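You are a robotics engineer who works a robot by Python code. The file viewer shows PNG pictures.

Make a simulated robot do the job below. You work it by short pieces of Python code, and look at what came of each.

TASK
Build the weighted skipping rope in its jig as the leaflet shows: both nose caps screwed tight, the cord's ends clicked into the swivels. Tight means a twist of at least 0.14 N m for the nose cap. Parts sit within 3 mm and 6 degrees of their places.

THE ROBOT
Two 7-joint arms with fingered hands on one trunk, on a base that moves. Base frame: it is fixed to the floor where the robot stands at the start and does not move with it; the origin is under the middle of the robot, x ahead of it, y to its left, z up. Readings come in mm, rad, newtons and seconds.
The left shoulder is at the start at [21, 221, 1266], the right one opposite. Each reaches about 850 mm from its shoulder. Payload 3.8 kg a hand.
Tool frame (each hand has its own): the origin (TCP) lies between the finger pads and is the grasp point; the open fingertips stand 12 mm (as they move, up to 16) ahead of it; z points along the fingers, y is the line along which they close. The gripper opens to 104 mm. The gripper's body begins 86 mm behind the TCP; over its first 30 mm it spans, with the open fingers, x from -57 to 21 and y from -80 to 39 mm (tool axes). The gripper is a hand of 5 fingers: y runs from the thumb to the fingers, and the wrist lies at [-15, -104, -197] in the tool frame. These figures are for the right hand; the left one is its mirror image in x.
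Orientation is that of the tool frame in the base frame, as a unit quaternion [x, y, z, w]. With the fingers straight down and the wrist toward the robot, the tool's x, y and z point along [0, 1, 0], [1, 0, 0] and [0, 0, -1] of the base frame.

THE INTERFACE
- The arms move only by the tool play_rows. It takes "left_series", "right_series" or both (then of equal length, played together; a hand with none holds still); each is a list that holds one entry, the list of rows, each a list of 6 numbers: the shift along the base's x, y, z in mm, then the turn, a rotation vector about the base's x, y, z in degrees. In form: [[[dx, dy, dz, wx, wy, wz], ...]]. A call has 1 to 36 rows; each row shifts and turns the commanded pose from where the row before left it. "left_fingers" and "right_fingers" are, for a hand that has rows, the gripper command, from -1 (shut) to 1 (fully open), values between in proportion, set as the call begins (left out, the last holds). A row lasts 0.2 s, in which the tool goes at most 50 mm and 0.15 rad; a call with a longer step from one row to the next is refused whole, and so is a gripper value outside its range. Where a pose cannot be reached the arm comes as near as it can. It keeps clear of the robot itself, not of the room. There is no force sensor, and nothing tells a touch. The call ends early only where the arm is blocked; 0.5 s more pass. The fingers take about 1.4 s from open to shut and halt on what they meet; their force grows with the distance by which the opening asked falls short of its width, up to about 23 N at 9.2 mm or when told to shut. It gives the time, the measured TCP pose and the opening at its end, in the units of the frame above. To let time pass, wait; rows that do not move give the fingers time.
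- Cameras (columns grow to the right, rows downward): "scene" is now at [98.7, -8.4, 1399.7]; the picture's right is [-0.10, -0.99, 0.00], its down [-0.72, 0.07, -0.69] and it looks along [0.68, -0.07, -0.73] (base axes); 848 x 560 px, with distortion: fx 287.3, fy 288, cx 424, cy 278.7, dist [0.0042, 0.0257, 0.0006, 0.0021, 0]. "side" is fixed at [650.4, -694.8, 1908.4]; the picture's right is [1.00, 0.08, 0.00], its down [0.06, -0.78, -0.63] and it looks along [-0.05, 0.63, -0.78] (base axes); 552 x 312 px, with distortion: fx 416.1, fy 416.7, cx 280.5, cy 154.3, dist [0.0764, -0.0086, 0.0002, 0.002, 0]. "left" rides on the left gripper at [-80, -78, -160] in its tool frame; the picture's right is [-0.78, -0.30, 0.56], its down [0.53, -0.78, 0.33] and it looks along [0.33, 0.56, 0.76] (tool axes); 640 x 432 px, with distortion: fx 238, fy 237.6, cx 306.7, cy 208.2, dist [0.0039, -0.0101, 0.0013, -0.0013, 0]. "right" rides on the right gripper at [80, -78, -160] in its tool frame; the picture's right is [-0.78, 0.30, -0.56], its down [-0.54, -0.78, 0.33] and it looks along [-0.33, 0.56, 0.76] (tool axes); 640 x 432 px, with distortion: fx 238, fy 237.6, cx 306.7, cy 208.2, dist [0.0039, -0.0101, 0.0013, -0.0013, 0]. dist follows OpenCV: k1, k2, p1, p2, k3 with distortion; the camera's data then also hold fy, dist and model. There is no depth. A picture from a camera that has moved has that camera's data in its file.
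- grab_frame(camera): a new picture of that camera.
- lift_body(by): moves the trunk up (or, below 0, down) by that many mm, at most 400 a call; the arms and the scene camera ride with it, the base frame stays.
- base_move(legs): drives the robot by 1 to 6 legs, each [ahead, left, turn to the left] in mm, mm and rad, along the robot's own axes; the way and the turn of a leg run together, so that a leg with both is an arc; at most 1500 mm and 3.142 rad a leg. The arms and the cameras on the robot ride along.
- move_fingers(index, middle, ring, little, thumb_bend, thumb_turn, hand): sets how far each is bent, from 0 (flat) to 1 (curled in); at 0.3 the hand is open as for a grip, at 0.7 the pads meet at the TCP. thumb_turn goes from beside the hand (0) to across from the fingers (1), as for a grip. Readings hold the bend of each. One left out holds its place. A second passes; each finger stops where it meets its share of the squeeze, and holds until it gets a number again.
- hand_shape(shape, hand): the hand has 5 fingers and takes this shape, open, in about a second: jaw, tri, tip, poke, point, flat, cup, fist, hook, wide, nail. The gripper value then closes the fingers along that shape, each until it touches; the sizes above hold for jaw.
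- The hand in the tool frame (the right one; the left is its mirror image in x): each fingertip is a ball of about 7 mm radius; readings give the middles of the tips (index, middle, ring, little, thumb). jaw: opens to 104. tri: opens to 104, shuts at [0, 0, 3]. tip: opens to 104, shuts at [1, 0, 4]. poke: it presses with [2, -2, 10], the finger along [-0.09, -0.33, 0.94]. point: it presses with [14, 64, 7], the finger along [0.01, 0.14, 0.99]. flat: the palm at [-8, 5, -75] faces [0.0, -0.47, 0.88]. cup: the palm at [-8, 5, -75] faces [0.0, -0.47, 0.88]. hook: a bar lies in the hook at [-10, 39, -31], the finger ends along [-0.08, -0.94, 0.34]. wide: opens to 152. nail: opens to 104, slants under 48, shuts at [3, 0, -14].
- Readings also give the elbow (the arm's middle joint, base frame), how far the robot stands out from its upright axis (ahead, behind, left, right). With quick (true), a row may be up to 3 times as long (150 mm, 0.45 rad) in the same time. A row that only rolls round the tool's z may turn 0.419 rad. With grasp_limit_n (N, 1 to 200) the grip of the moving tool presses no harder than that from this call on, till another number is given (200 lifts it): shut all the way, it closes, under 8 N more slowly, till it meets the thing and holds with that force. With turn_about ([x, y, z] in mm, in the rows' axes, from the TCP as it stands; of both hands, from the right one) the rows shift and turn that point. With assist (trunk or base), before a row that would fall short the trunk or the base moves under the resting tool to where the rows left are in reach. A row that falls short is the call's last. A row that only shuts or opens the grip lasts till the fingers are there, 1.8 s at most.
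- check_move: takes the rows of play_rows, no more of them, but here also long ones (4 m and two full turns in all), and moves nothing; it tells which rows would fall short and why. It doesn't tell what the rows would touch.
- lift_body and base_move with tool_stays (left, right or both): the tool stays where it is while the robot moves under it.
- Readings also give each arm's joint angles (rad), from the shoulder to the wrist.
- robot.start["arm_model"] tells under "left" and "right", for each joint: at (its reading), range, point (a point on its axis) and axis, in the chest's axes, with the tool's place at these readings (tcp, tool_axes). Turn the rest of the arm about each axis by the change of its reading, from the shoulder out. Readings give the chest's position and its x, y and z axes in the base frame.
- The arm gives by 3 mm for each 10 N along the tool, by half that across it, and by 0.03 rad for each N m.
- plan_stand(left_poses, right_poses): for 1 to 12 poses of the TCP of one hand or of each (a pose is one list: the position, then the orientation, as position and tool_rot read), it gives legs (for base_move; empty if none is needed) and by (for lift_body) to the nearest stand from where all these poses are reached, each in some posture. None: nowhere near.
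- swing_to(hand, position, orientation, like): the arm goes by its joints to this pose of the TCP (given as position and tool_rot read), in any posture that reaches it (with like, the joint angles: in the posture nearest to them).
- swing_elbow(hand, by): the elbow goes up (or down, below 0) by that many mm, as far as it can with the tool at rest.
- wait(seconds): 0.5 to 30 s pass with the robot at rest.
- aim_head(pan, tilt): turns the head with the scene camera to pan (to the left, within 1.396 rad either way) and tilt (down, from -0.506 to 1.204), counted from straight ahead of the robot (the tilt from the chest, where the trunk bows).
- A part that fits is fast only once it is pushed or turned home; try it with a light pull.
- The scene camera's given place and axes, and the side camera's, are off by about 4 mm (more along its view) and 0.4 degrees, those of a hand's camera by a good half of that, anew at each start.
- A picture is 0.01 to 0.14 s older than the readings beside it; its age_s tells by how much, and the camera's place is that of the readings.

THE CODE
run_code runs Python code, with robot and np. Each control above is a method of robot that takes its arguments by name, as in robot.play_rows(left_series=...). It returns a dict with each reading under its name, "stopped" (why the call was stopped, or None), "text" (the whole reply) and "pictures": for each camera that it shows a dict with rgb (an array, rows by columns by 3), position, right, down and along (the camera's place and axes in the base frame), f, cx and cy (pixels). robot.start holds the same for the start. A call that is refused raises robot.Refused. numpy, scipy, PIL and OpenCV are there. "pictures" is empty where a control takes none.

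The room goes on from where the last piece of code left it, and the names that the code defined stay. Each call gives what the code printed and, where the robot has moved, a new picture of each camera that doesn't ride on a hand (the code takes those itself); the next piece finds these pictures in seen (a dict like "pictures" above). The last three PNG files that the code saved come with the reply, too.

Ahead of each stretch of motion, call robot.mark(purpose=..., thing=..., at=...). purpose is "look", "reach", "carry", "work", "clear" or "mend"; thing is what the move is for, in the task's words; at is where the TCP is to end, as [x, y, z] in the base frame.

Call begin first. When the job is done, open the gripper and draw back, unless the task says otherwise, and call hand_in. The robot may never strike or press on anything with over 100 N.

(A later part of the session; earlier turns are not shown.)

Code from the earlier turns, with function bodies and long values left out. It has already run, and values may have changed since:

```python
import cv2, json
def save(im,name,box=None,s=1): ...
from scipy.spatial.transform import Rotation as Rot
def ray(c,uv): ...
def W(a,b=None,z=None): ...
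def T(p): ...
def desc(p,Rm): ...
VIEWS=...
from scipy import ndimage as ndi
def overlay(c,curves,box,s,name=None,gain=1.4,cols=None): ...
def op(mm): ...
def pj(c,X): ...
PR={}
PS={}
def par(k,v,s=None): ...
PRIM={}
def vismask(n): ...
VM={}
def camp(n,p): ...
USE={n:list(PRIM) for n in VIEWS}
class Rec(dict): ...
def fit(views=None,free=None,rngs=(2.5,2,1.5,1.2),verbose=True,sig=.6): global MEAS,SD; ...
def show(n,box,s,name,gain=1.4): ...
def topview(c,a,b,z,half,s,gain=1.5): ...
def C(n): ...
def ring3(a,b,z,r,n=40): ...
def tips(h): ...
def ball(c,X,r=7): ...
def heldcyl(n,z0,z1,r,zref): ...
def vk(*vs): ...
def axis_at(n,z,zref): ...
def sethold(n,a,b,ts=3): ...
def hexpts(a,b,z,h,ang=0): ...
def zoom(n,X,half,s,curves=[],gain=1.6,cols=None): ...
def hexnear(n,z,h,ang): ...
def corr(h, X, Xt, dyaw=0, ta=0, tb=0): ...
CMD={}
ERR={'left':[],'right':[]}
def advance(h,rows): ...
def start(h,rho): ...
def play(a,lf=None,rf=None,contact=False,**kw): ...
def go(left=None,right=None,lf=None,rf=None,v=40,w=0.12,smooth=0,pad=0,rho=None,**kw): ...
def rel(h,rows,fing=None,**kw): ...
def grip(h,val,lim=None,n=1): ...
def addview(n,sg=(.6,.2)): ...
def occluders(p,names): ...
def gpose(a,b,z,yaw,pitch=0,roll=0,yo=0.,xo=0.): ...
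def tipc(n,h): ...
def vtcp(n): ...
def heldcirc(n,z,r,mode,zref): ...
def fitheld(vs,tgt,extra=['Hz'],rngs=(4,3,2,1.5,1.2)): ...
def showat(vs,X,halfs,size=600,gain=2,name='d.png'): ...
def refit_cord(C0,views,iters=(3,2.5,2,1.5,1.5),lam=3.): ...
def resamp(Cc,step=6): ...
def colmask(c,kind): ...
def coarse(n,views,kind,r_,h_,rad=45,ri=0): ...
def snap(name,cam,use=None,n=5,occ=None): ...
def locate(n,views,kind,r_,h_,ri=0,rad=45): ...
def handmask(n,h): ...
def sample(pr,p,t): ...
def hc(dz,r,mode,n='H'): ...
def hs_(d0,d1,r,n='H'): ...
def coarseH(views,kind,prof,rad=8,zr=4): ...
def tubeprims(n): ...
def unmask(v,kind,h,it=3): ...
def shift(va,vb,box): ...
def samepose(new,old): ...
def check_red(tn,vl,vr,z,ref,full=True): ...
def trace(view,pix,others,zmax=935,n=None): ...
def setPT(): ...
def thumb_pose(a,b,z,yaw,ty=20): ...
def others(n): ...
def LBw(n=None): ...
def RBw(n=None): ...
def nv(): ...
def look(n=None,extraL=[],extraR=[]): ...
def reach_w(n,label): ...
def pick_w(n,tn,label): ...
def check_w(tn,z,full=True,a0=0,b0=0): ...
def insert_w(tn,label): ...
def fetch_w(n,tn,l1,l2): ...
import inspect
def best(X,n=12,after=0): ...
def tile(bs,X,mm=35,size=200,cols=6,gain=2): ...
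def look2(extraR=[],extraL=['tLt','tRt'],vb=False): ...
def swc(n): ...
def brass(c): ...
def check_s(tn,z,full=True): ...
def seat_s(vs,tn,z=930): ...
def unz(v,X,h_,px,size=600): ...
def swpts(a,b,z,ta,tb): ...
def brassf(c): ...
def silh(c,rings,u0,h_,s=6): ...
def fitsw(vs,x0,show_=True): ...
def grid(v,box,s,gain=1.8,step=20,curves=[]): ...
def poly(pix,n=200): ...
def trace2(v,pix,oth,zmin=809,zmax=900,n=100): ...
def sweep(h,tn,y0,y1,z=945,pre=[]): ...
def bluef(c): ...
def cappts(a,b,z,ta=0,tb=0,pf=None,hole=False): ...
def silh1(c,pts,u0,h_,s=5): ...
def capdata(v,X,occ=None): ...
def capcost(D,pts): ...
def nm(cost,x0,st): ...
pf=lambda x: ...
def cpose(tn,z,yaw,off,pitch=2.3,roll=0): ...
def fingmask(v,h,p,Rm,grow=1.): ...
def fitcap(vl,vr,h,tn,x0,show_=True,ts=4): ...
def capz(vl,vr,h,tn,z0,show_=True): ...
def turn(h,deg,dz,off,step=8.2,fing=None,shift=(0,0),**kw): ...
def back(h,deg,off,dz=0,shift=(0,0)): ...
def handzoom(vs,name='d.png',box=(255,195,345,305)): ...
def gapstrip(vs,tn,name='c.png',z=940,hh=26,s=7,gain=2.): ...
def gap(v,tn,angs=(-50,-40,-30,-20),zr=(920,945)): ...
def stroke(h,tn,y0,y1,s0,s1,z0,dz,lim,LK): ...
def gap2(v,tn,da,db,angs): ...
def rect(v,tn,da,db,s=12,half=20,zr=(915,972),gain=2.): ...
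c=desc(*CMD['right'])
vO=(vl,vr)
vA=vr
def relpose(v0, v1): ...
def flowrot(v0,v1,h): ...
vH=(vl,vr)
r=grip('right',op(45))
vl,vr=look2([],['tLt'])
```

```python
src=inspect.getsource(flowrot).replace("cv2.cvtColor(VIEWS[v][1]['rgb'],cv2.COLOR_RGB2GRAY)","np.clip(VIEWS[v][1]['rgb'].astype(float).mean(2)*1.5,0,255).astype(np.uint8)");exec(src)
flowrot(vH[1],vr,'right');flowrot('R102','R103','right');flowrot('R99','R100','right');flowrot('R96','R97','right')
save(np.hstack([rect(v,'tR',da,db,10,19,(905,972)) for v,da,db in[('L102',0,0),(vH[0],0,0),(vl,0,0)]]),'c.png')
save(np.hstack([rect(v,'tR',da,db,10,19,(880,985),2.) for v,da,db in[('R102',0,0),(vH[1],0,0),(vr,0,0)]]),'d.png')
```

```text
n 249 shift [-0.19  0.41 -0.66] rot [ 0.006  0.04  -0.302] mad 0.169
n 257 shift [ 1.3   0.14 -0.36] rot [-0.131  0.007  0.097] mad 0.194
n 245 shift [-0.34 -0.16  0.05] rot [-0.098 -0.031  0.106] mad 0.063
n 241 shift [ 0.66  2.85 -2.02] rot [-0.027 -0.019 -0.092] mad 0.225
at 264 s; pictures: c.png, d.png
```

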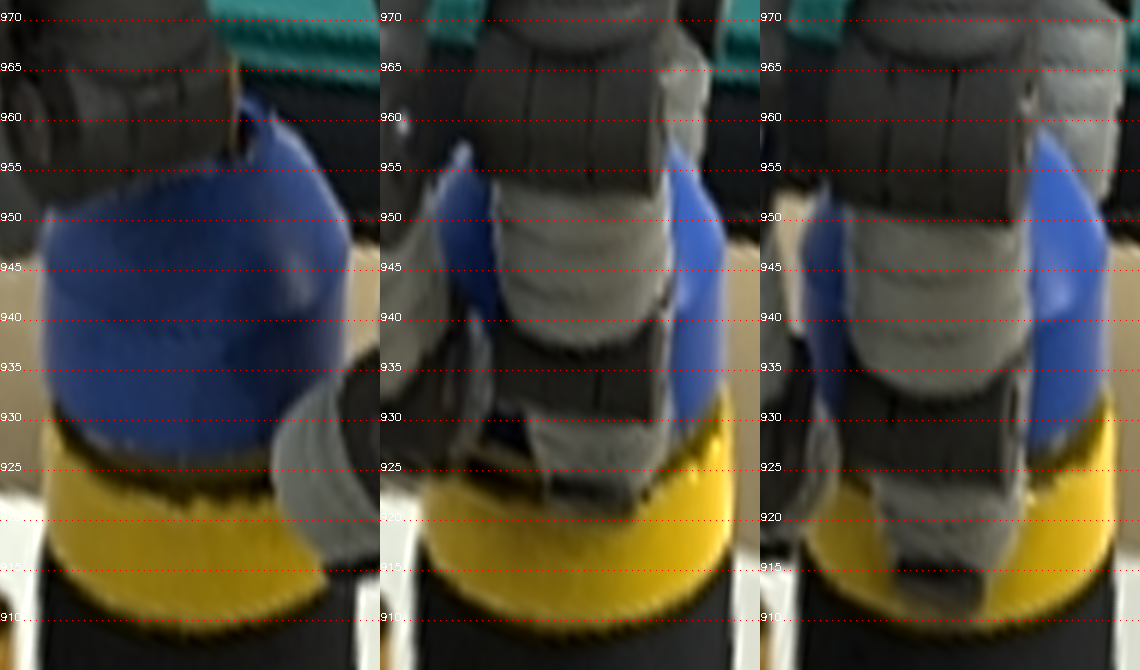

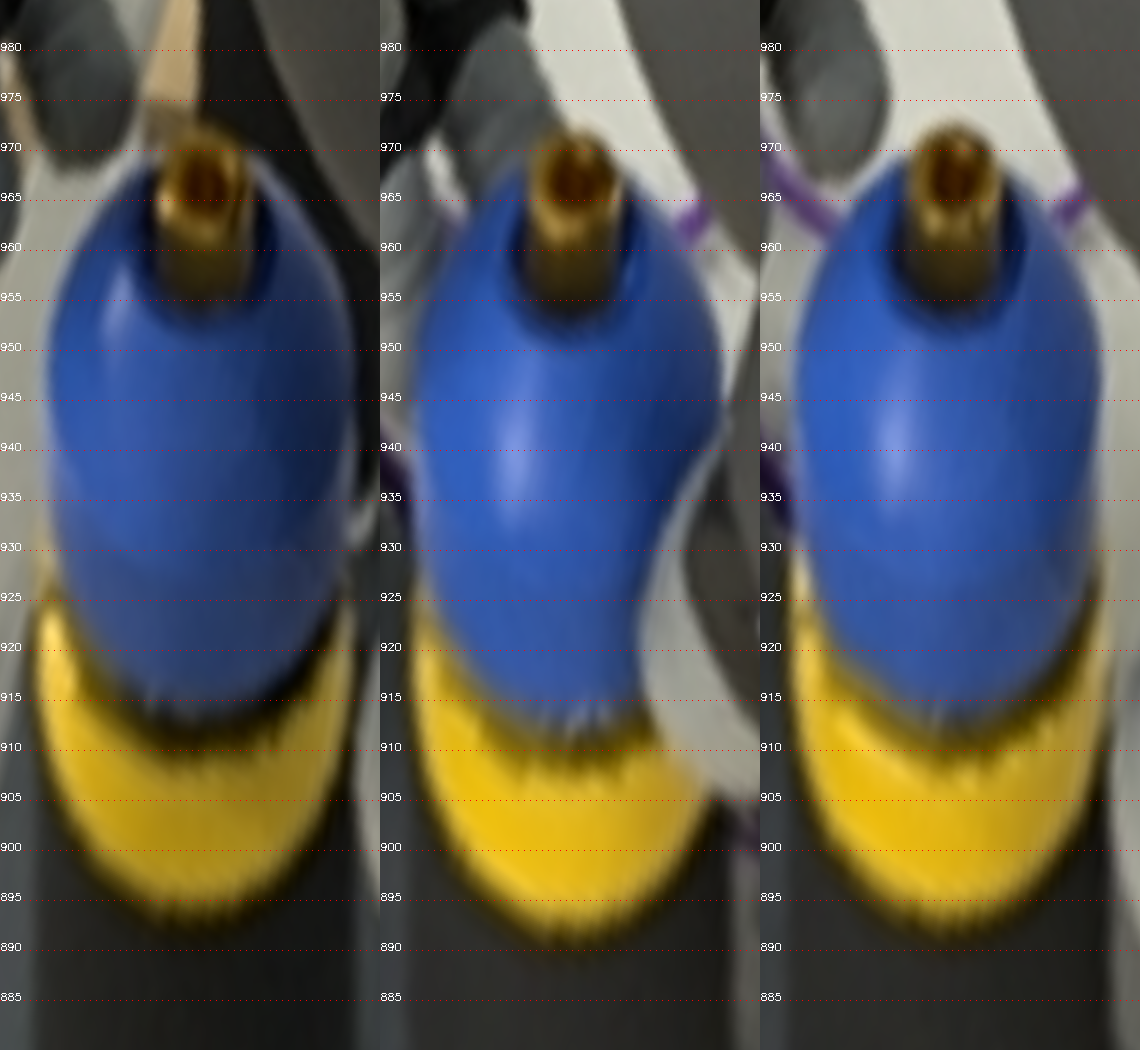

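```python
vO=(vl,vr)
r=rel('right',[[.4,0,0]]+[[0,0,0]]*3,-1,contact=True,grasp_limit_n=23);print('GRIP',r['right_fingertips'])
r=turn('right',-55,-.2,[0,0,0],shift=(-.3,-.3))
vH=look2([],['tLt']);print(desc(*vtcp(vH[1])),desc(*CMD['right']),r['right_fingertips'])
robot.mark(purpose='clear',thing='right nose cap',at=W(560,-283,990).tolist())
r=grip('right',op(45));vl,vr=look2([],['tLt']);print(desc(*vtcp(vr)))
flowrot(vH[1],vr,'right')
save(np.hstack([rect(v,'tR',da,db,10,19,(905,972)) for v,da,db in[('L102',0,0),(vH[0],0,0),(vl,0,0)]]),'c.png')
handzoom([vO[1],vH[1],vr])
```

```text
right 125 cam-tcp [ 560.9 -281.6  945.6   85.1    2.5   -0.1] read [ 560.5 -282.3  948.1   85.1    2.4    0.1] open 20.7 q [1.662, 0.951, -2.018, 1.984, 1.92, -0.606, -0.756] elbow [ 389. -645. 1268.]
   err [-1.4 -0.2  1.5] [ 0.2 -0.1  0.1]
GRIP [[8.8, 18.1, 3.5], [-10.5, 17.3, 4.7], [-25.0, -7.1, -62.7], [-35.2, -7.0, -67.9], [0.0, -19.1, 2.9]]
right 126 cam-tcp [ 559.7 -282.8  945.5   30.2    2.5    0.1] read [ 562.3 -284.   947.1   30.2    2.4    0.1] open 20.6 q [1.517, 1.004, -1.923, 2.309, 0.59, -0.895, 1.143] elbow [ 377. -653. 1239.]
   err [-2.3 -1.2  1.6] [ 0.2 -0.1  0.2]
[ 559.8 -282.7  945.7   30.2    2.5    0.1] [ 562.  -281.2  941.7   30.     2.3   -0. ] [[8.8, 18.1, 3.5], [-10.5, 17.3, 4.7], [-24.7, -5.4, -66.4], [-36.4, -4.7, -70.4], [0.0, -19.1, 2.9]]
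right 127 cam-tcp [ 559.7 -282.8  946.    30.3    2.5    0. ] read [ 562.3 -284.1  947.6   30.2    2.5    0. ] open 44.9 q [1.518, 1.002, -1.923, 2.309, 0.592, -0.897, 1.141] elbow [ 378. -655. 1243.]
   err [-2.3 -1.2  2.1] [ 0.1 -0.1  0.3]
[[9.4, 29.6, 4.0], [-8.5, 29.2, 3.5], [-24.0, -7.6, -56.1], [-36.7, -7.5, -62.4], [-0.3, -30.8, 3.7]]
[ 559.9 -282.7  946.1   30.3    2.5    0. ]
n 127 shift [-0.02 -0.1   0.63] rot [-0.076 -0.063  0.062] mad 0.074
at 269 s; pictures: scene, side, c.png, d.png
```

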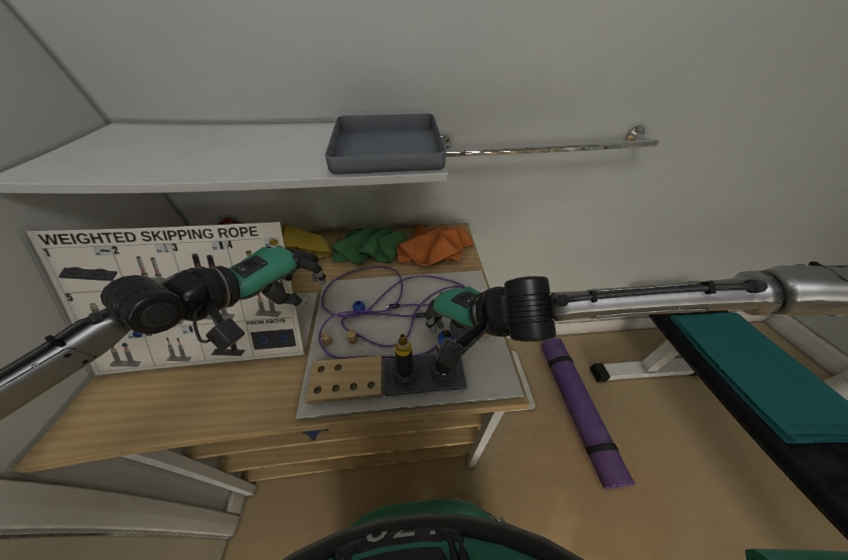

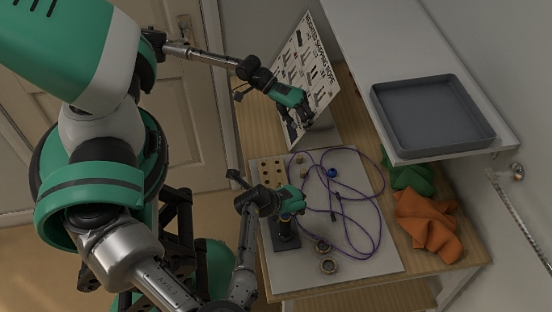

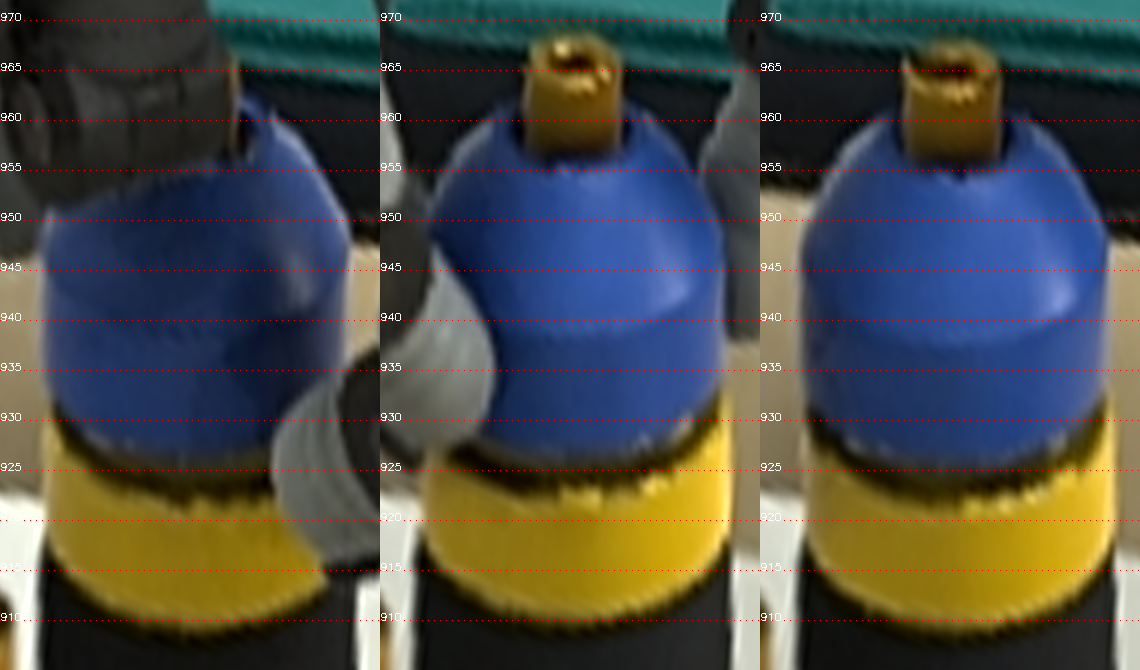

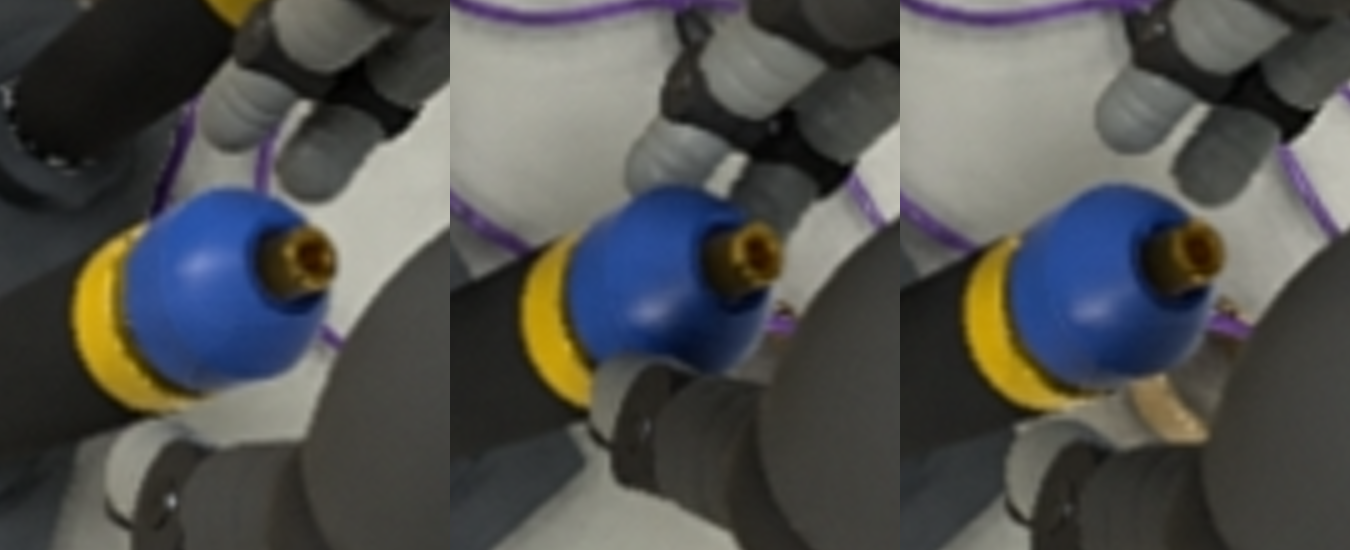

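```python
def hcp(dz,r,mode):
    return ('circ','H',lambda p:(p['Ha']+(p[dz] if dz else 0)*p['Hta']/57.3,p['Hb']+(p[dz] if dz else 0)*p['Htb']/57.3,p['Hz']+(p[dz] if dz else 0),p[r],p['Hta'],p['Htb']),mode)
par('Kr',15,.5);par('Kc',12,1);par('Kt',24,1);par('Kh',6.6,.5)
CAP2=[hcp(0,'Kr','near'),hcp('Kc','Kr','near'),hs_(1,11,15),hcp('Kt','Kh','near')]
def capfit(vl,vr,h,tn,z0,free=[],show_=False,ab=(0,0)):
    vh=vr if h=='right' else vl;keep={v:VM[v] for v in(vl,vr)};us={v:USE[v] for v in(vl,vr)}
    for v in(vl,vr):
        a=VIEWS[v][1]['rgb'].astype(float);b=ndi.binary_opening((a[...,2]>a[...,0]*1.45+2)&(a[...,2]>a[...,1]*1.25)&(a[...,1]>a[...,0]*.98))
        gr=(np.abs(a[...,2]-a[...,0])<.2*a.mean(2))&(a.mean(2)>30)
        VM[v]=~ndi.binary_dilation(b,iterations=2);USE[v]=['H']
    sethold('H',PR[tn+'a']+ab[0],PR[tn+'b']+ab[1],.6);par('Hz',z0,3);PRIM['H']=CAP2
    fit([vl,vr],free=['Ha','Hb','Hz','Hta','Htb']+free,rngs=(2.5,2,1.5,1.2,1.),verbose=bool(free))
    x=np.array([PR['H'+k] for k in('a','b','z','ta','tb')])
    print(vl,'cap OFF %.2f %.2f z %.2f (%.2f)'%(x[0]-PR[tn+'a'],x[1]-PR[tn+'b'],x[2],SD['Hz']))
    if show_: showat([vl,vr],[x[0],x[1],x[2]+10],[32,40],gain=2,name='e.png')
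    for v in(vl,vr): USE[v]=us[v];VM[v]=keep[v]
    return x
print(vl,vr)
capfit(vl,vr,'right','tR',935.2,['Kc','Kt','Kh'],True)
for n,z in[(96,937.3),(99,936.3),(102,935.7),(105,935.5),(107,935.2)]: capfit('L%d'%n,'R%d'%n,'right','tR',z)
box=(565,160,625,210)
save(np.hstack([overlay(C(v),[],box,4,None,3,None) for v in['L88','L96','L99','L102',vl]]),'d.png')
```

```text
L107 R107
L107 35 mad 0.2 [ 0.36  0.08  0.17  0.07 -0.07 -0.18]
R107 42 mad 0.42 [ 0.07 -0.26  0.03  0.01 -0.03  0.  ]
Ha 559.6(0.2), Hb -283.0(0.2), Hta 0.1(0.5), Htb -0.1(0.6), Hz 934.9(0.3), Kc 12.0(0.4), Kh 6.2(0.3), Kt 23.5(0.5)
L107 cap OFF -0.25 0.15 z 934.88 (0.30)
L96 cap OFF -0.01 0.24 z 937.64 (0.26)
L99 cap OFF -0.23 -0.24 z 936.39 (0.24)
L102 cap OFF -0.28 0.21 z 935.83 (0.28)
L105 cap OFF -0.30 0.36 z 935.38 (0.35)
L107 cap OFF -0.26 0.15 z 934.88 (0.27)
at 269 s; pictures: e.png, d.png
```

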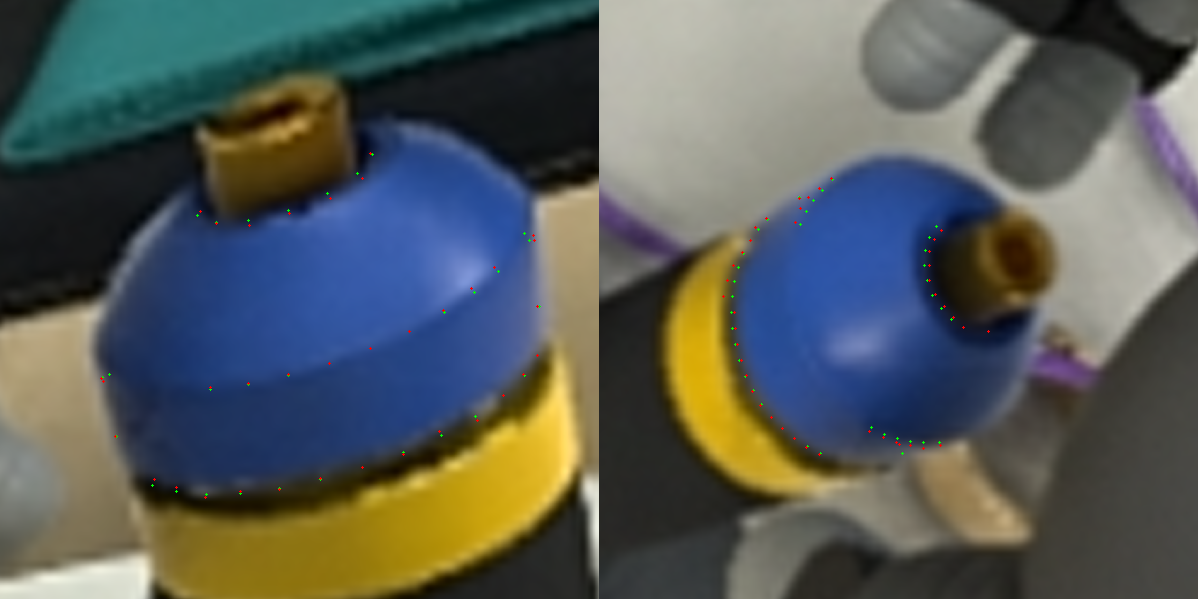

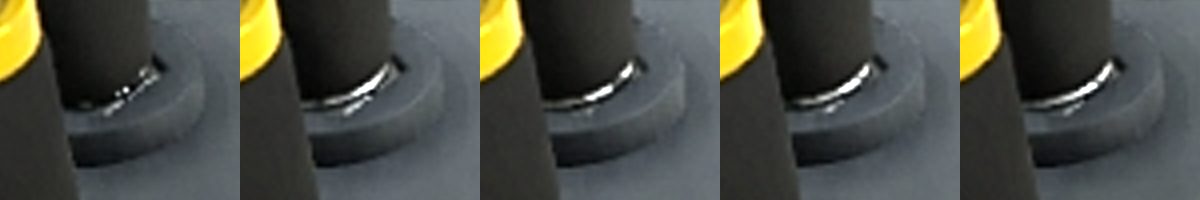

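```python
robot.mark(purpose='work',thing='screw the right nose cap tight',at=W(PR['tRa'],PR['tRb'],945).tolist())
c=desc(*CMD['right'])
r=back('right',160-c[3],[0,0,0],dz=941.2-c[2],shift=(562.4-c[0],-281.-c[1]))
vl,vr=look2([],['tLt']);print(desc(*vtcp(vr)));x=capfit(vl,vr,'right','tR',934.9)
p,Rm=vtcp(vr);e=Rm.T@(W(x[:3])-p);print(e);d=T(Rm@np.array([e[0],e[1]+.7,0]))*.7
r=rel('right',[[d[0],d[1],0]]+[[0,0,0]]*3,-1,contact=True,grasp_limit_n=23);print('GRIP',r['right_fingertips'])
c=desc(*CMD['right'])
r=turn('right',-165,-.8,[0,0,0],shift=(561.6-c[0],-282.3-c[1]))
vH=look2([],['tLt']);print(desc(*vtcp(vH[1])),desc(*CMD['right']),r['right_fingertips']);capfit(*vH,'right','tR',934.3,show_=True)
handzoom([vr,vH[1]])
```

```text
right 128 cam-tcp [ 561.3 -282.8  945.6  159.9    2.7   -0.3] read [ 562.2 -283.9  947.6  159.9    2.6   -0.2] open 44.8 q [1.534, 0.529, -1.829, 1.463, 2.199, -1.504, -1.974] elbow [ 463. -546. 1239.]
   err [-1.1 -1.4  2.2] [ 0.4  0.2 -0.2]
[ 559.9 -284.   946.2  160.1    2.8   -0.2]
L108 cap OFF -0.32 0.57 z 934.78 (0.27)
[-1.25438121  0.28850696 11.45627154]
right 129 cam-tcp [ 560.1 -283.7  945.4  159.7    2.7   -0.3] read [ 560.1 -282.6  947.9  159.8    2.6   -0.2] open 22.9 q [1.532, 0.525, -1.827, 1.461, 2.201, -1.504, -1.972] elbow [ 462. -545. 1237.]
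   err [-2.  -3.3  2. ] [ 0.4  0.3 -0.3]
GRIP [[9.1, 17.1, 3.9], [-9.5, 17.1, 4.4], [-25.3, -6.0, -54.9], [-36.7, -7.5, -62.4], [-0.1, -22.3, 2.7]]
right 130 cam-tcp [ 559.  -282.3  945.9   -5.1    2.6    0.1] read [ 559.3 -284.9  948.4   -5.     2.5    0. ] open 20.2 q [1.382, 0.792, -1.801, 2.313, 0.492, -1.492, 1.747] elbow [ 417. -609. 1206.]
   err [-2.5  0.4  3.3] [ 0.  -0.3 -0.1]
[ 559.5 -283.3  946.2   -5.2    2.6   -0.1] [ 561.6 -282.3  940.4   -5.     2.3   -0. ] [[9.1, 17.1, 3.9], [-8.3, 15.8, 4.4], [-25.8, -4.1, -65.1], [-37.0, -5.1, -70.4], [-0.1, -20.7, 3.3]]
L109 cap OFF -1.58 1.26 z 935.15 (0.61)
at 280 s; pictures: scene, side, e.png, d.png
```

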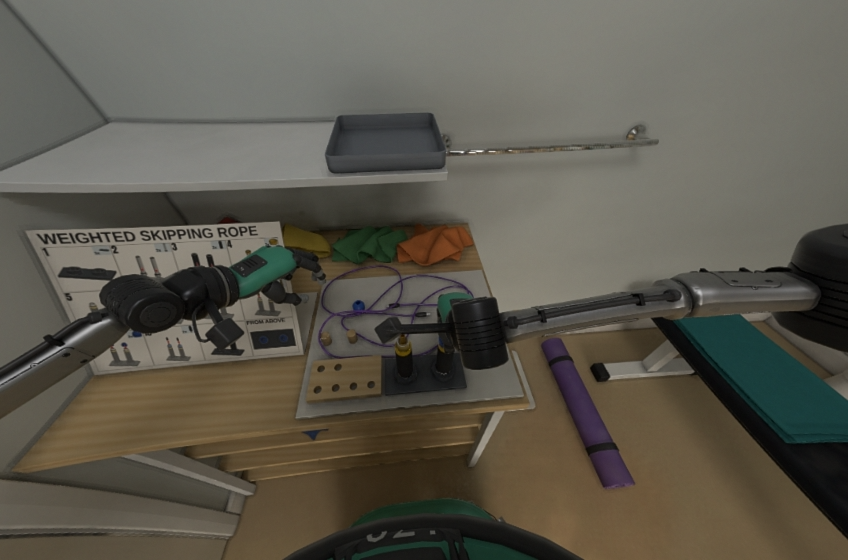

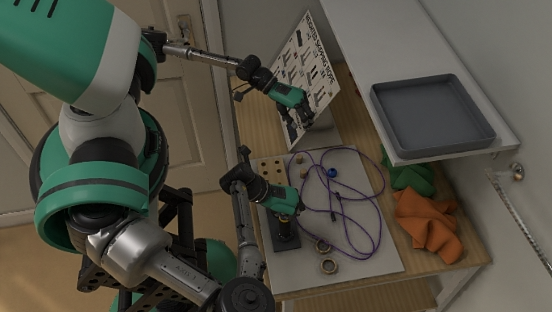

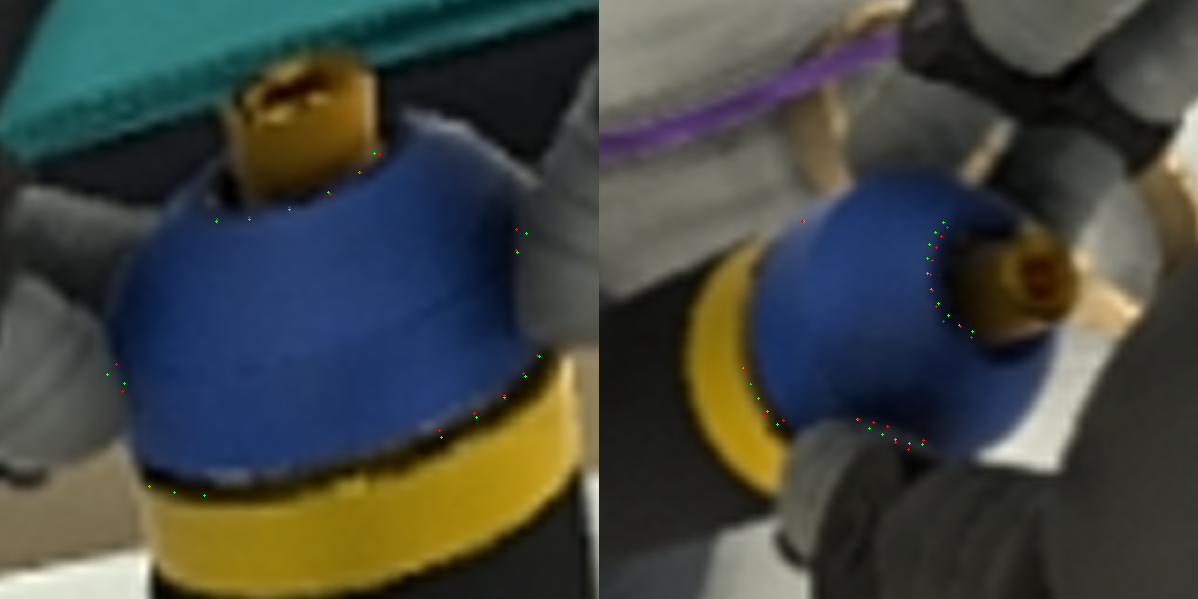

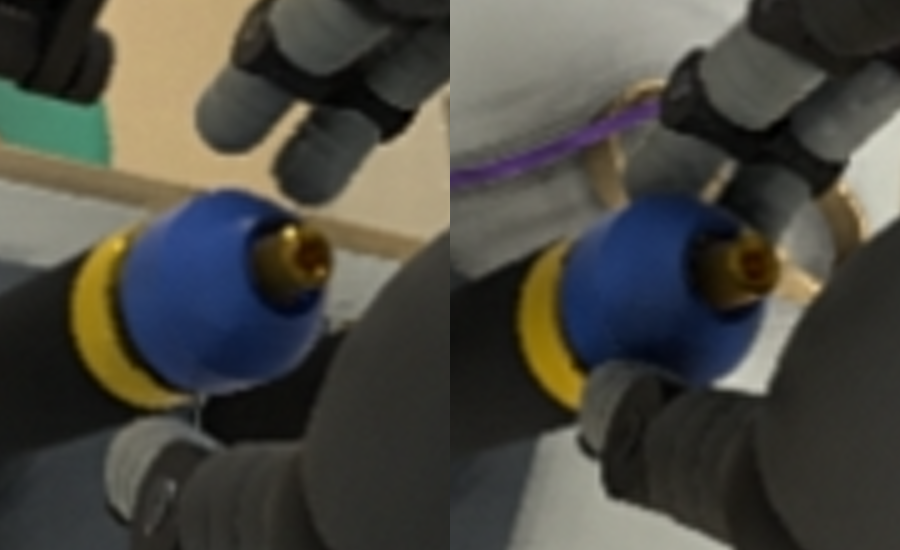

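```python
r=grip('right',op(45));vl,vr=look2([],['tLt']);print(desc(*vtcp(vr)))
flowrot(vH[1],vr,'right');x=capfit(vl,vr,'right','tR',934.4,show_=True)
save(np.hstack([rect(v,'tR',da,db,10,19,(905,972)) for v,da,db in[('L107',0,0),(vH[0],-2,0),(vl,0,0)]]),'c.png')
```

```text
right 131 cam-tcp [ 559.1 -283.2  947.6   -5.     2.6    0. ] read [ 560.2 -284.   947.8   -5.2    2.5    0. ] open 44.1 q [1.382, 0.792, -1.799, 2.314, 0.494, -1.496, 1.749] elbow [ 418. -611. 1207.]
   err [-2.4 -0.6  5. ] [-0.  -0.3 -0. ]
[[9.2, 29.4, 4.4], [-8.2, 30.1, 4.5], [-25.5, -5.7, -56.6], [-36.9, -7.6, -62.5], [0.3, -31.6, 3.0]]
[ 559.5 -283.5  947.1   -5.1    2.5   -0.1]
n 128 shift [-0.32  0.14  0.73] rot [-0.072 -0.014  0.012] mad 0.098
L110 cap OFF -1.15 0.90 z 934.85 (0.37)
at 282 s; pictures: scene, side, e.png, c.png
```

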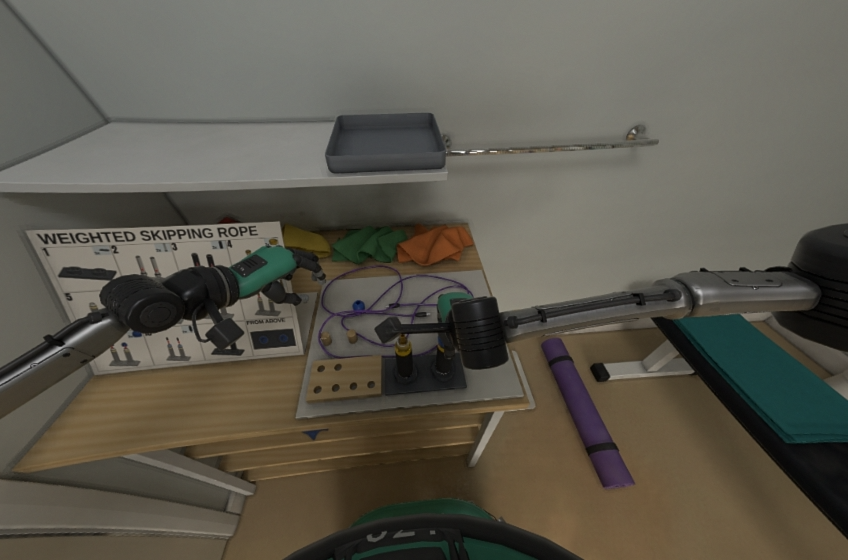

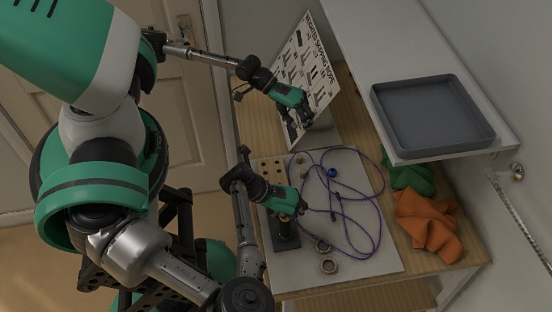

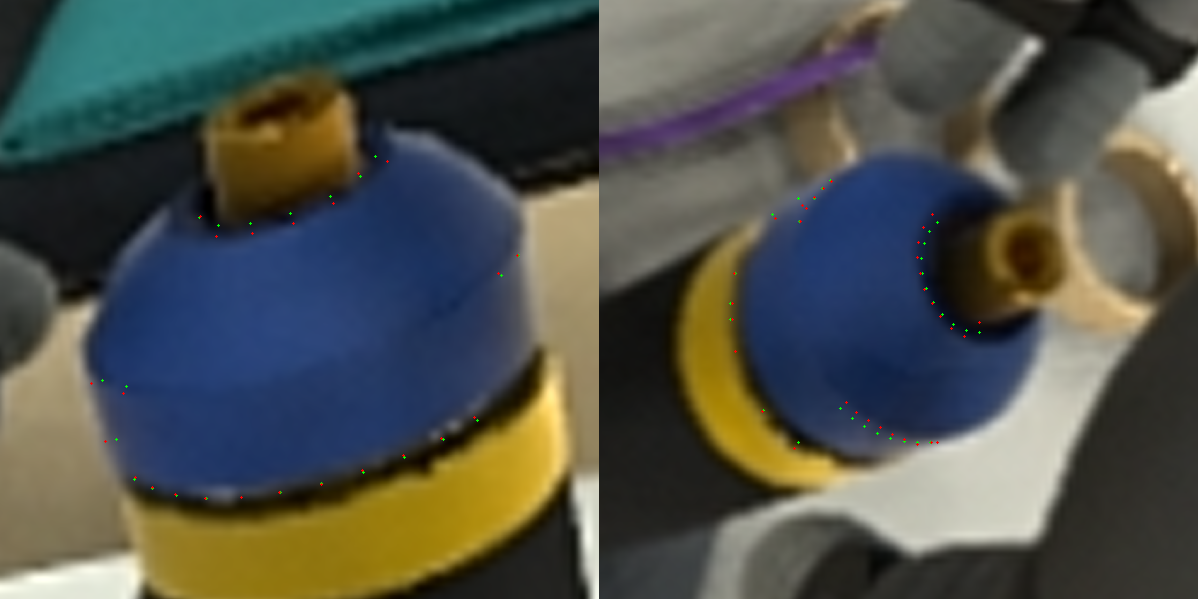

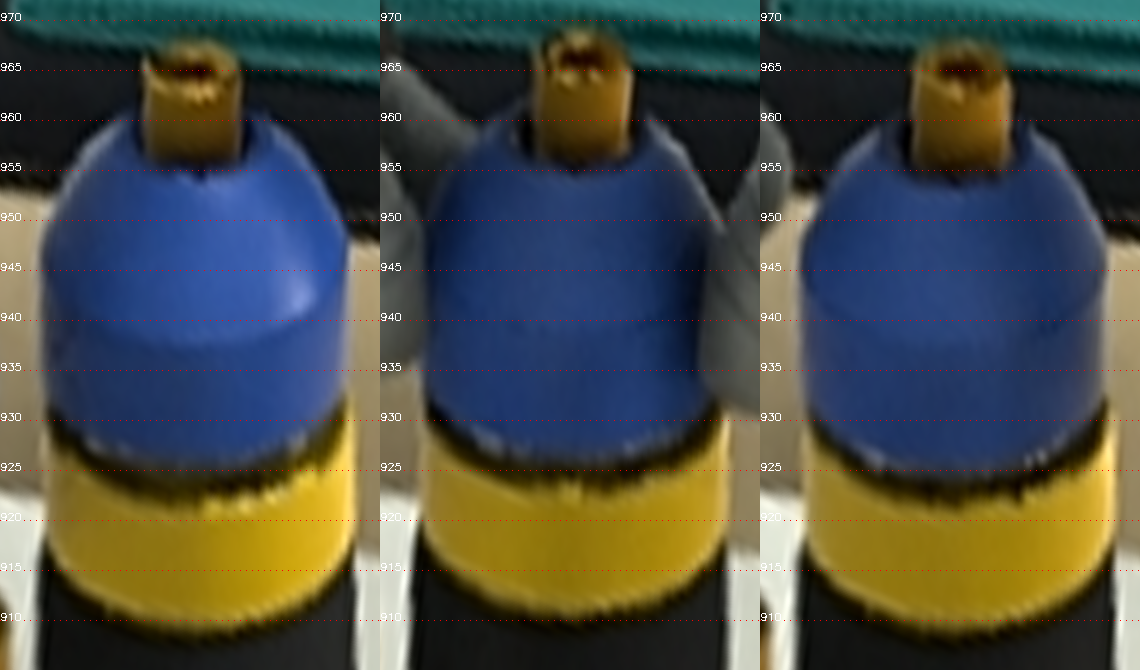

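```python
def capgap(v,tn,x0=-7,x1=3):
    c=C(v);o_=T(c['position']);t0=np.arctan2(o_[1]-PR[tn+'b'],o_[0]-PR[tn+'a']);zs=np.arange(912,945,.05);a=c['rgb'].astype(float);col=0
    for x in np.linspace(x0,x1,15):
        t=t0+np.arcsin(x/15);uv=pj(c,W(np.c_[np.full(len(zs),PR[tn+'a']+15*np.cos(t)),np.full(len(zs),PR[tn+'b']+15*np.sin(t)),zs]))
        col=col+np.array([ndi.map_coordinates(a[...,k],uv[:,::-1].T,order=3) for k in range(3)]).T/15
    def cross(y,lo,hi,z0,z1,up=True):
        m=(zs>z0)&(zs<z1);yy=y[m];th=(lo+hi)/2;i=np.where((yy[:-1]<th)&(yy[1:]>=th))[0];return zs[m][i[-1]] if len(i) else np.nan
    R_,B_=col[:,0],col[:,2];av=lambda y,z0,z1:np.median(y[(zs>z0)&(zs<z1)])
    zr=cross(R_,av(R_,914,917),av(R_,923,927),916,925);Bm=B_[(zs>929)&(zs<938)].min();zc=cross(B_,Bm,av(B_,939,943),928,941)
    print(v,'ring bottom %.2f cap bottom %.2f diff %.2f'%(zr,zc,zc-zr));return zc-zr
for v in['L96','L99','L102','L107','L108','L109','L110']: capgap(v,'tR')
def stroke(y0,y1,z0):
    c=desc(*CMD['right'])
    r=back('right',y0-c[3],[0,0,0],dz=z0-c[2],shift=(562.4-c[0],-280.4-c[1]))
    vl,vr=look2([],['tLt']);print(desc(*vtcp(vr)));capgap(vl,'tR');vO=(vl,vr)
    p,Rm=vtcp(vr);e=Rm.T@(W(PR['tRa']-.2,PR['tRb'],935)-p);print(e);d=T(Rm@np.array([e[0],e[1]+1,0]))*.7
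    r=rel('right',[[d[0],d[1],0]]+[[0,0,0]]*3,-1,contact=True,grasp_limit_n=23);print('GRIP',r['right_fingertips'])
    c=desc(*CMD['right'])
    r=turn('right',y1-y0,-.8,[0,0,0],shift=(562.4-c[0],-282.6-c[1]))
    vH=look2([],['tLt']);print(desc(*vtcp(vH[1])),desc(*CMD['right']),r['right_fingertips']);capgap(vH[0],'tR',-12,-5);return vO,vH
vO,vH=stroke(160,-35,939.5)
handzoom([vO[1],vH[1]]);save(np.hstack([rect(v,'tR',0,0,10,22,(905,972)) for v in['L110',vO[0],vH[0]]]),'c.png')
```

```text
L96 ring bottom 920.30 cap bottom 936.95 diff 16.65
L99 ring bottom 919.95 cap bottom 936.25 diff 16.30
L102 ring bottom 920.15 cap bottom 935.80 diff 15.65
L107 ring bottom 920.15 cap bottom 935.15 diff 15.00
L108 ring bottom 920.05 cap bottom 935.00 diff 14.95
L109 ring bottom 921.40 cap bottom 935.75 diff 14.35
L110 ring bottom 920.10 cap bottom 934.35 diff 14.25
right 132 cam-tcp [ 560.1 -282.9  946.   160.2    2.7   -0.3] read [ 560.7 -281.9  947.7  160.1    2.8   -0.2] open 43.5 q [1.538, 0.522, -1.838, 1.457, 2.208, -1.503, -1.981] elbow [ 467. -543. 1241.]
   err [-2.3 -2.1  4.3] [0.4 0.3 0.2]
[ 559.  -283.5  946.   160.1    2.9   -0.1]
L111 ring bottom 920.05 cap bottom 934.35 diff 14.30
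[-0.58694999 -1.01797505 10.95063997]
right 133 cam-tcp [ 560.  -282.8  946.1  160.     2.6   -0.3] read [ 560.7 -281.8  947.8  159.9    2.7   -0.3] open 18.0 q [1.538, 0.522, -1.838, 1.459, 2.208, -1.501, -1.977] elbow [ 467. -545. 1242.]
   err [-2.5 -2.4  4.4] [0.4 0.2 0. ]
GRIP [[10.2, 14.9, 3.7], [-9.7, 17.4, 4.4], [-25.3, -6.1, -65.0], [-36.7, -6.8, -69.7], [-1.1, -20.7, 2.3]]
right 134 cam-tcp [ 559.  -283.9  947.2  -35.     2.5    0.1] read [ 560.3 -283.7  947.7  -35.     2.6    0.1] open 17.0 q [1.33, 0.579, -1.728, 2.168, 0.648, -1.873, 2.183] elbow [ 446. -559. 1188.]
   err [-3.4 -0.9  6.3] [-0.  -0.2 -0. ]
[ 559.3 -284.3  947.   -35.     2.5   -0. ] [ 562.4 -282.6  938.7  -35.     2.3   -0. ] [[9.3, 15.7, 4.4], [-9.0, 16.1, 4.0], [-25.2, -3.9, -65.6], [-37.2, -4.8, -70.7], [-0.2, -21.5, 3.3]]
L112 ring bottom 923.55 cap bottom 937.40 diff 13.85
at 295 s; pictures: scene, side, d.png, c.png
```

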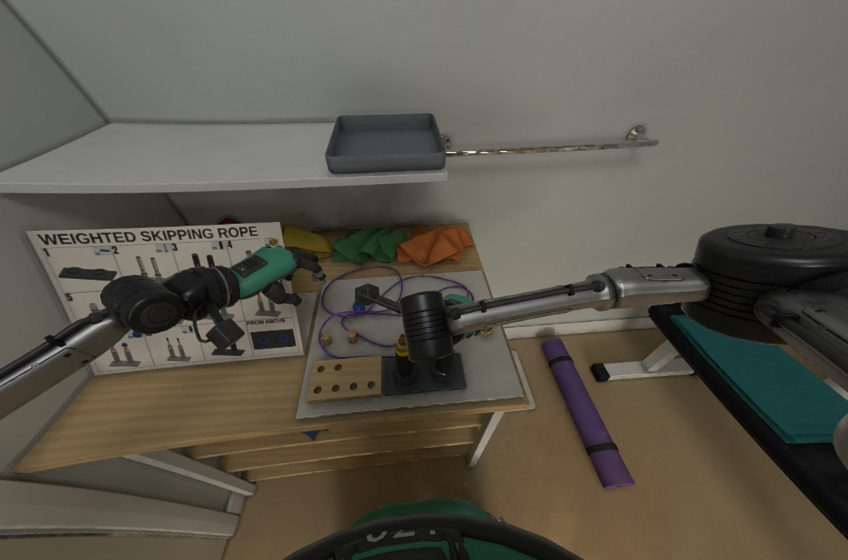

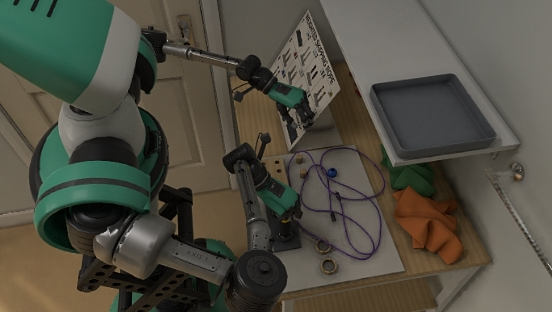

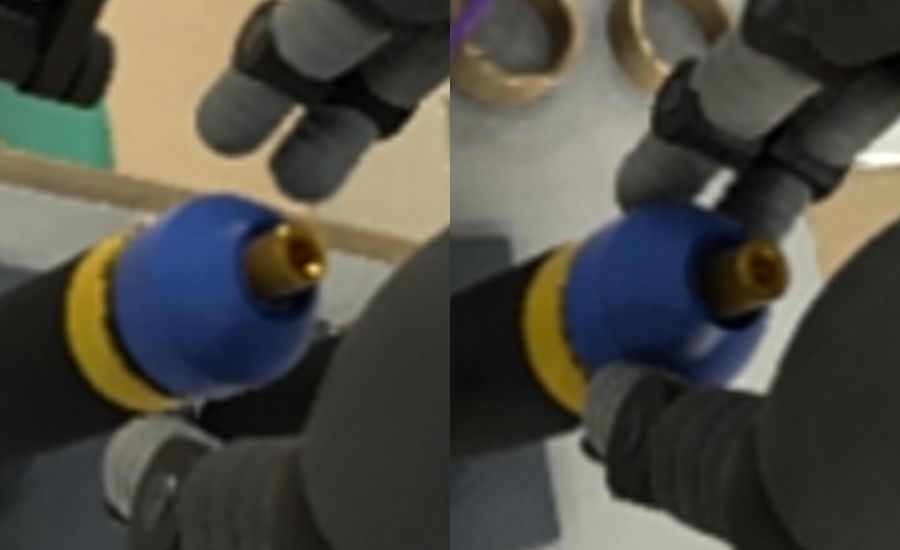

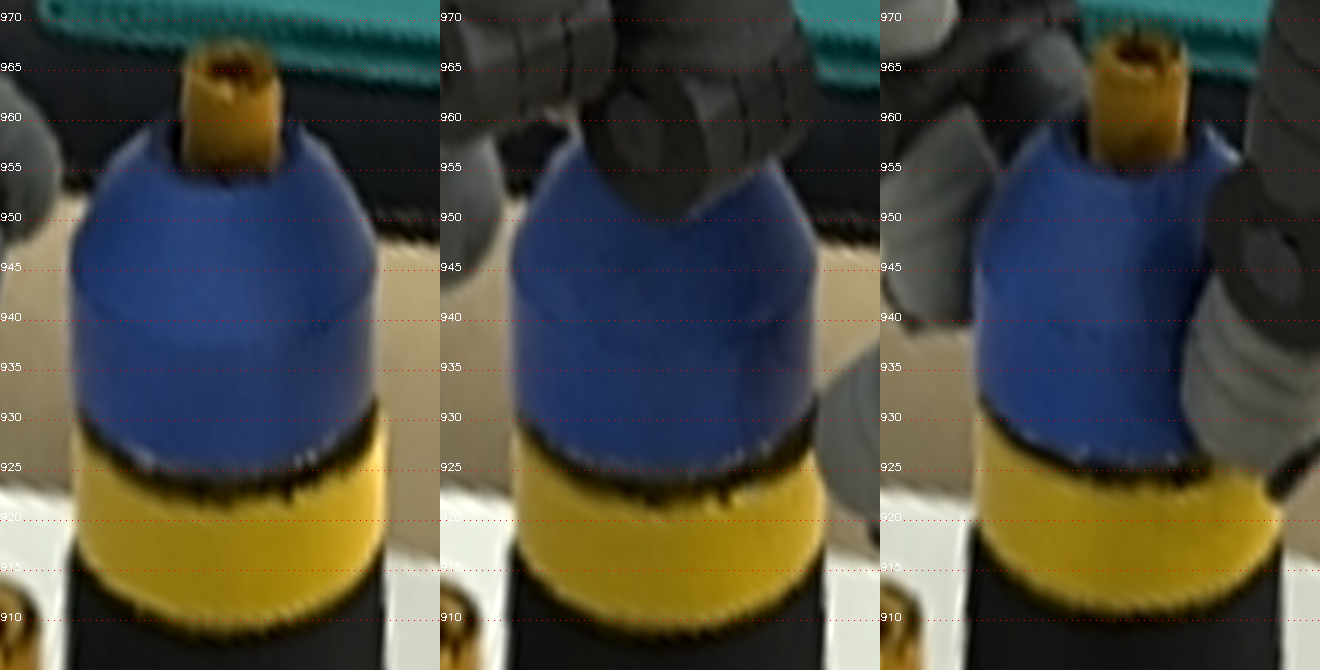

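```python
def back(h,deg,off,dz=0,shift=(0,0)):
    N=int(np.ceil(abs(deg)/8.4))+1;w_=np.ones(N);w_[0]=w_[-1]=.5;u=w_/w_.sum()
    rows=[[0]*6,[0]*6]+[np.r_[W(shift[0]*t,shift[1]*t,0),0,0,deg*t].round(4).tolist() for t in u]
    rows[-1][2]+=dz*.5;rows[-2][2]+=dz*.5
    t=robot.check_move(**{h+'_series':[rows]})['text']
    if 'every row is in reach' not in t: raise Exception(t)
    return play({h:rows},**{h[0]+'f':op(45)},contact=True)
def sync(h,v):
    p,Rm=vtcp(v);CMD[h]=[p-np.median(ERR[h][-12:],0),CMD[h][1]]
def stroke(h,tn,y0,y1,zc,LK,gx=(-7,3)):
    k=1 if h=='right' else 0;vs=LK();sync(h,vs[k]);c=desc(*vtcp(vs[k]))
    r=back(h,y0-c[3],None,dz=zc+9.5-c[2],shift=(PR[tn+'a']+np.cos(np.radians(y0))-c[0],PR[tn+'b']+np.sin(np.radians(y0))-c[1]))
    vO=LK();sync(h,vO[k]);print('OPEN',desc(*vtcp(vO[k])));capgap(vO[1-k],tn,*gx)
    p,Rm=vtcp(vO[k]);e=Rm.T@(W(PR[tn+'a']-.1,PR[tn+'b'],zc)-p);print(e.round(1));d=T(Rm@np.array([e[0],e[1]+1,0]))*.8
    r=rel(h,[[d[0],d[1],np.clip(9.5-e[2],-3,2)]]+[[0,0,0]]*3,-1,contact=True,grasp_limit_n=23);print('GRIP',r[h+'_fingertips'])
    c=desc(*CMD[h])+np.r_[T(np.median(ERR[h][-12:],0)),0,0,0]
    r=turn(h,y1-y0,-.9,[0,0,0],shift=(PR[tn+'a']+np.cos(np.radians(y1))-c[0],PR[tn+'b']+np.sin(np.radians(y1))-c[1]))
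    vH=LK();print('END',desc(*vtcp(vH[k])),desc(*CMD[h]),r[h+'_fingertips']);capgap(vH[1-k],tn,*gx);return vO,vH
vO,vH=stroke('right','tR',160,-15,933.3,lambda:look2([],['tLt']))
handzoom([vO[1],vH[1]]);save(np.hstack([rect(v,'tR',0,0,10,22,(905,972)) for v in['L111',vO[0],vH[0]]]),'c.png')
```

```text
right 135 cam-tcp [ 560.2 -281.6  940.7  159.9    2.8   -0.3] read [ 561.3 -283.4  943.4  160.     2.8   -0.1] open 44.9 q [1.52, 0.522, -1.829, 1.45, 2.194, -1.503, -1.981] elbow [ 468. -543. 1236.]
   err [ 1.2  1.2 -2.1] [ 0.4  0.4 -0.1]
OPEN [ 558.7 -282.5  940.8  160.     3.    -0. ]
L114 ring bottom 920.00 cap bottom 933.70 diff 13.70
[ 0.2 -1.6  7.4]
right 136 cam-tcp [ 560.7 -281.9  942.9  159.9    2.7   -0.2] read [ 559.8 -282.3  944.6  159.9    2.8   -0.2] open 25.0 q [1.524, 0.524, -1.826, 1.454, 2.196, -1.504, -1.976] elbow [ 468. -542. 1237.]
   err [1.6 0.9 0.2] [ 0.4  0.3 -0.1]
GRIP [[8.2, 16.0, 3.6], [-8.3, 18.2, 3.3], [-24.9, -6.6, -56.1], [-36.5, -7.1, -62.7], [0.1, -22.3, 2.8]]
right 137 cam-tcp [ 562.9 -283.   945.3  -15.2    2.9   -0.1] read [ 563.4 -284.1  946.9  -15.2    2.8   -0.1] open 3.2 q [1.36, 0.709, -1.775, 2.26, 0.524, -1.635, 1.894] elbow [ 431. -594. 1198.]
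   err [2.  0.4 3.4] [-0.3 -0.5 -0.2]
END [ 563.7 -282.8  945.7  -15.1    3.     0. ] [ 560.8 -282.9  939.7  -15.     2.3   -0. ] [[11.0, 5.4, 2.7], [-9.8, -2.1, -1.1], [-25.4, -3.9, -66.3], [-37.8, -5.8, -70.9], [1.9, 5.2, -4.1]]
L115 ring bottom 920.25 cap bottom nan diff nan
at 308 s; pictures: scene, side, d.png, c.png
```

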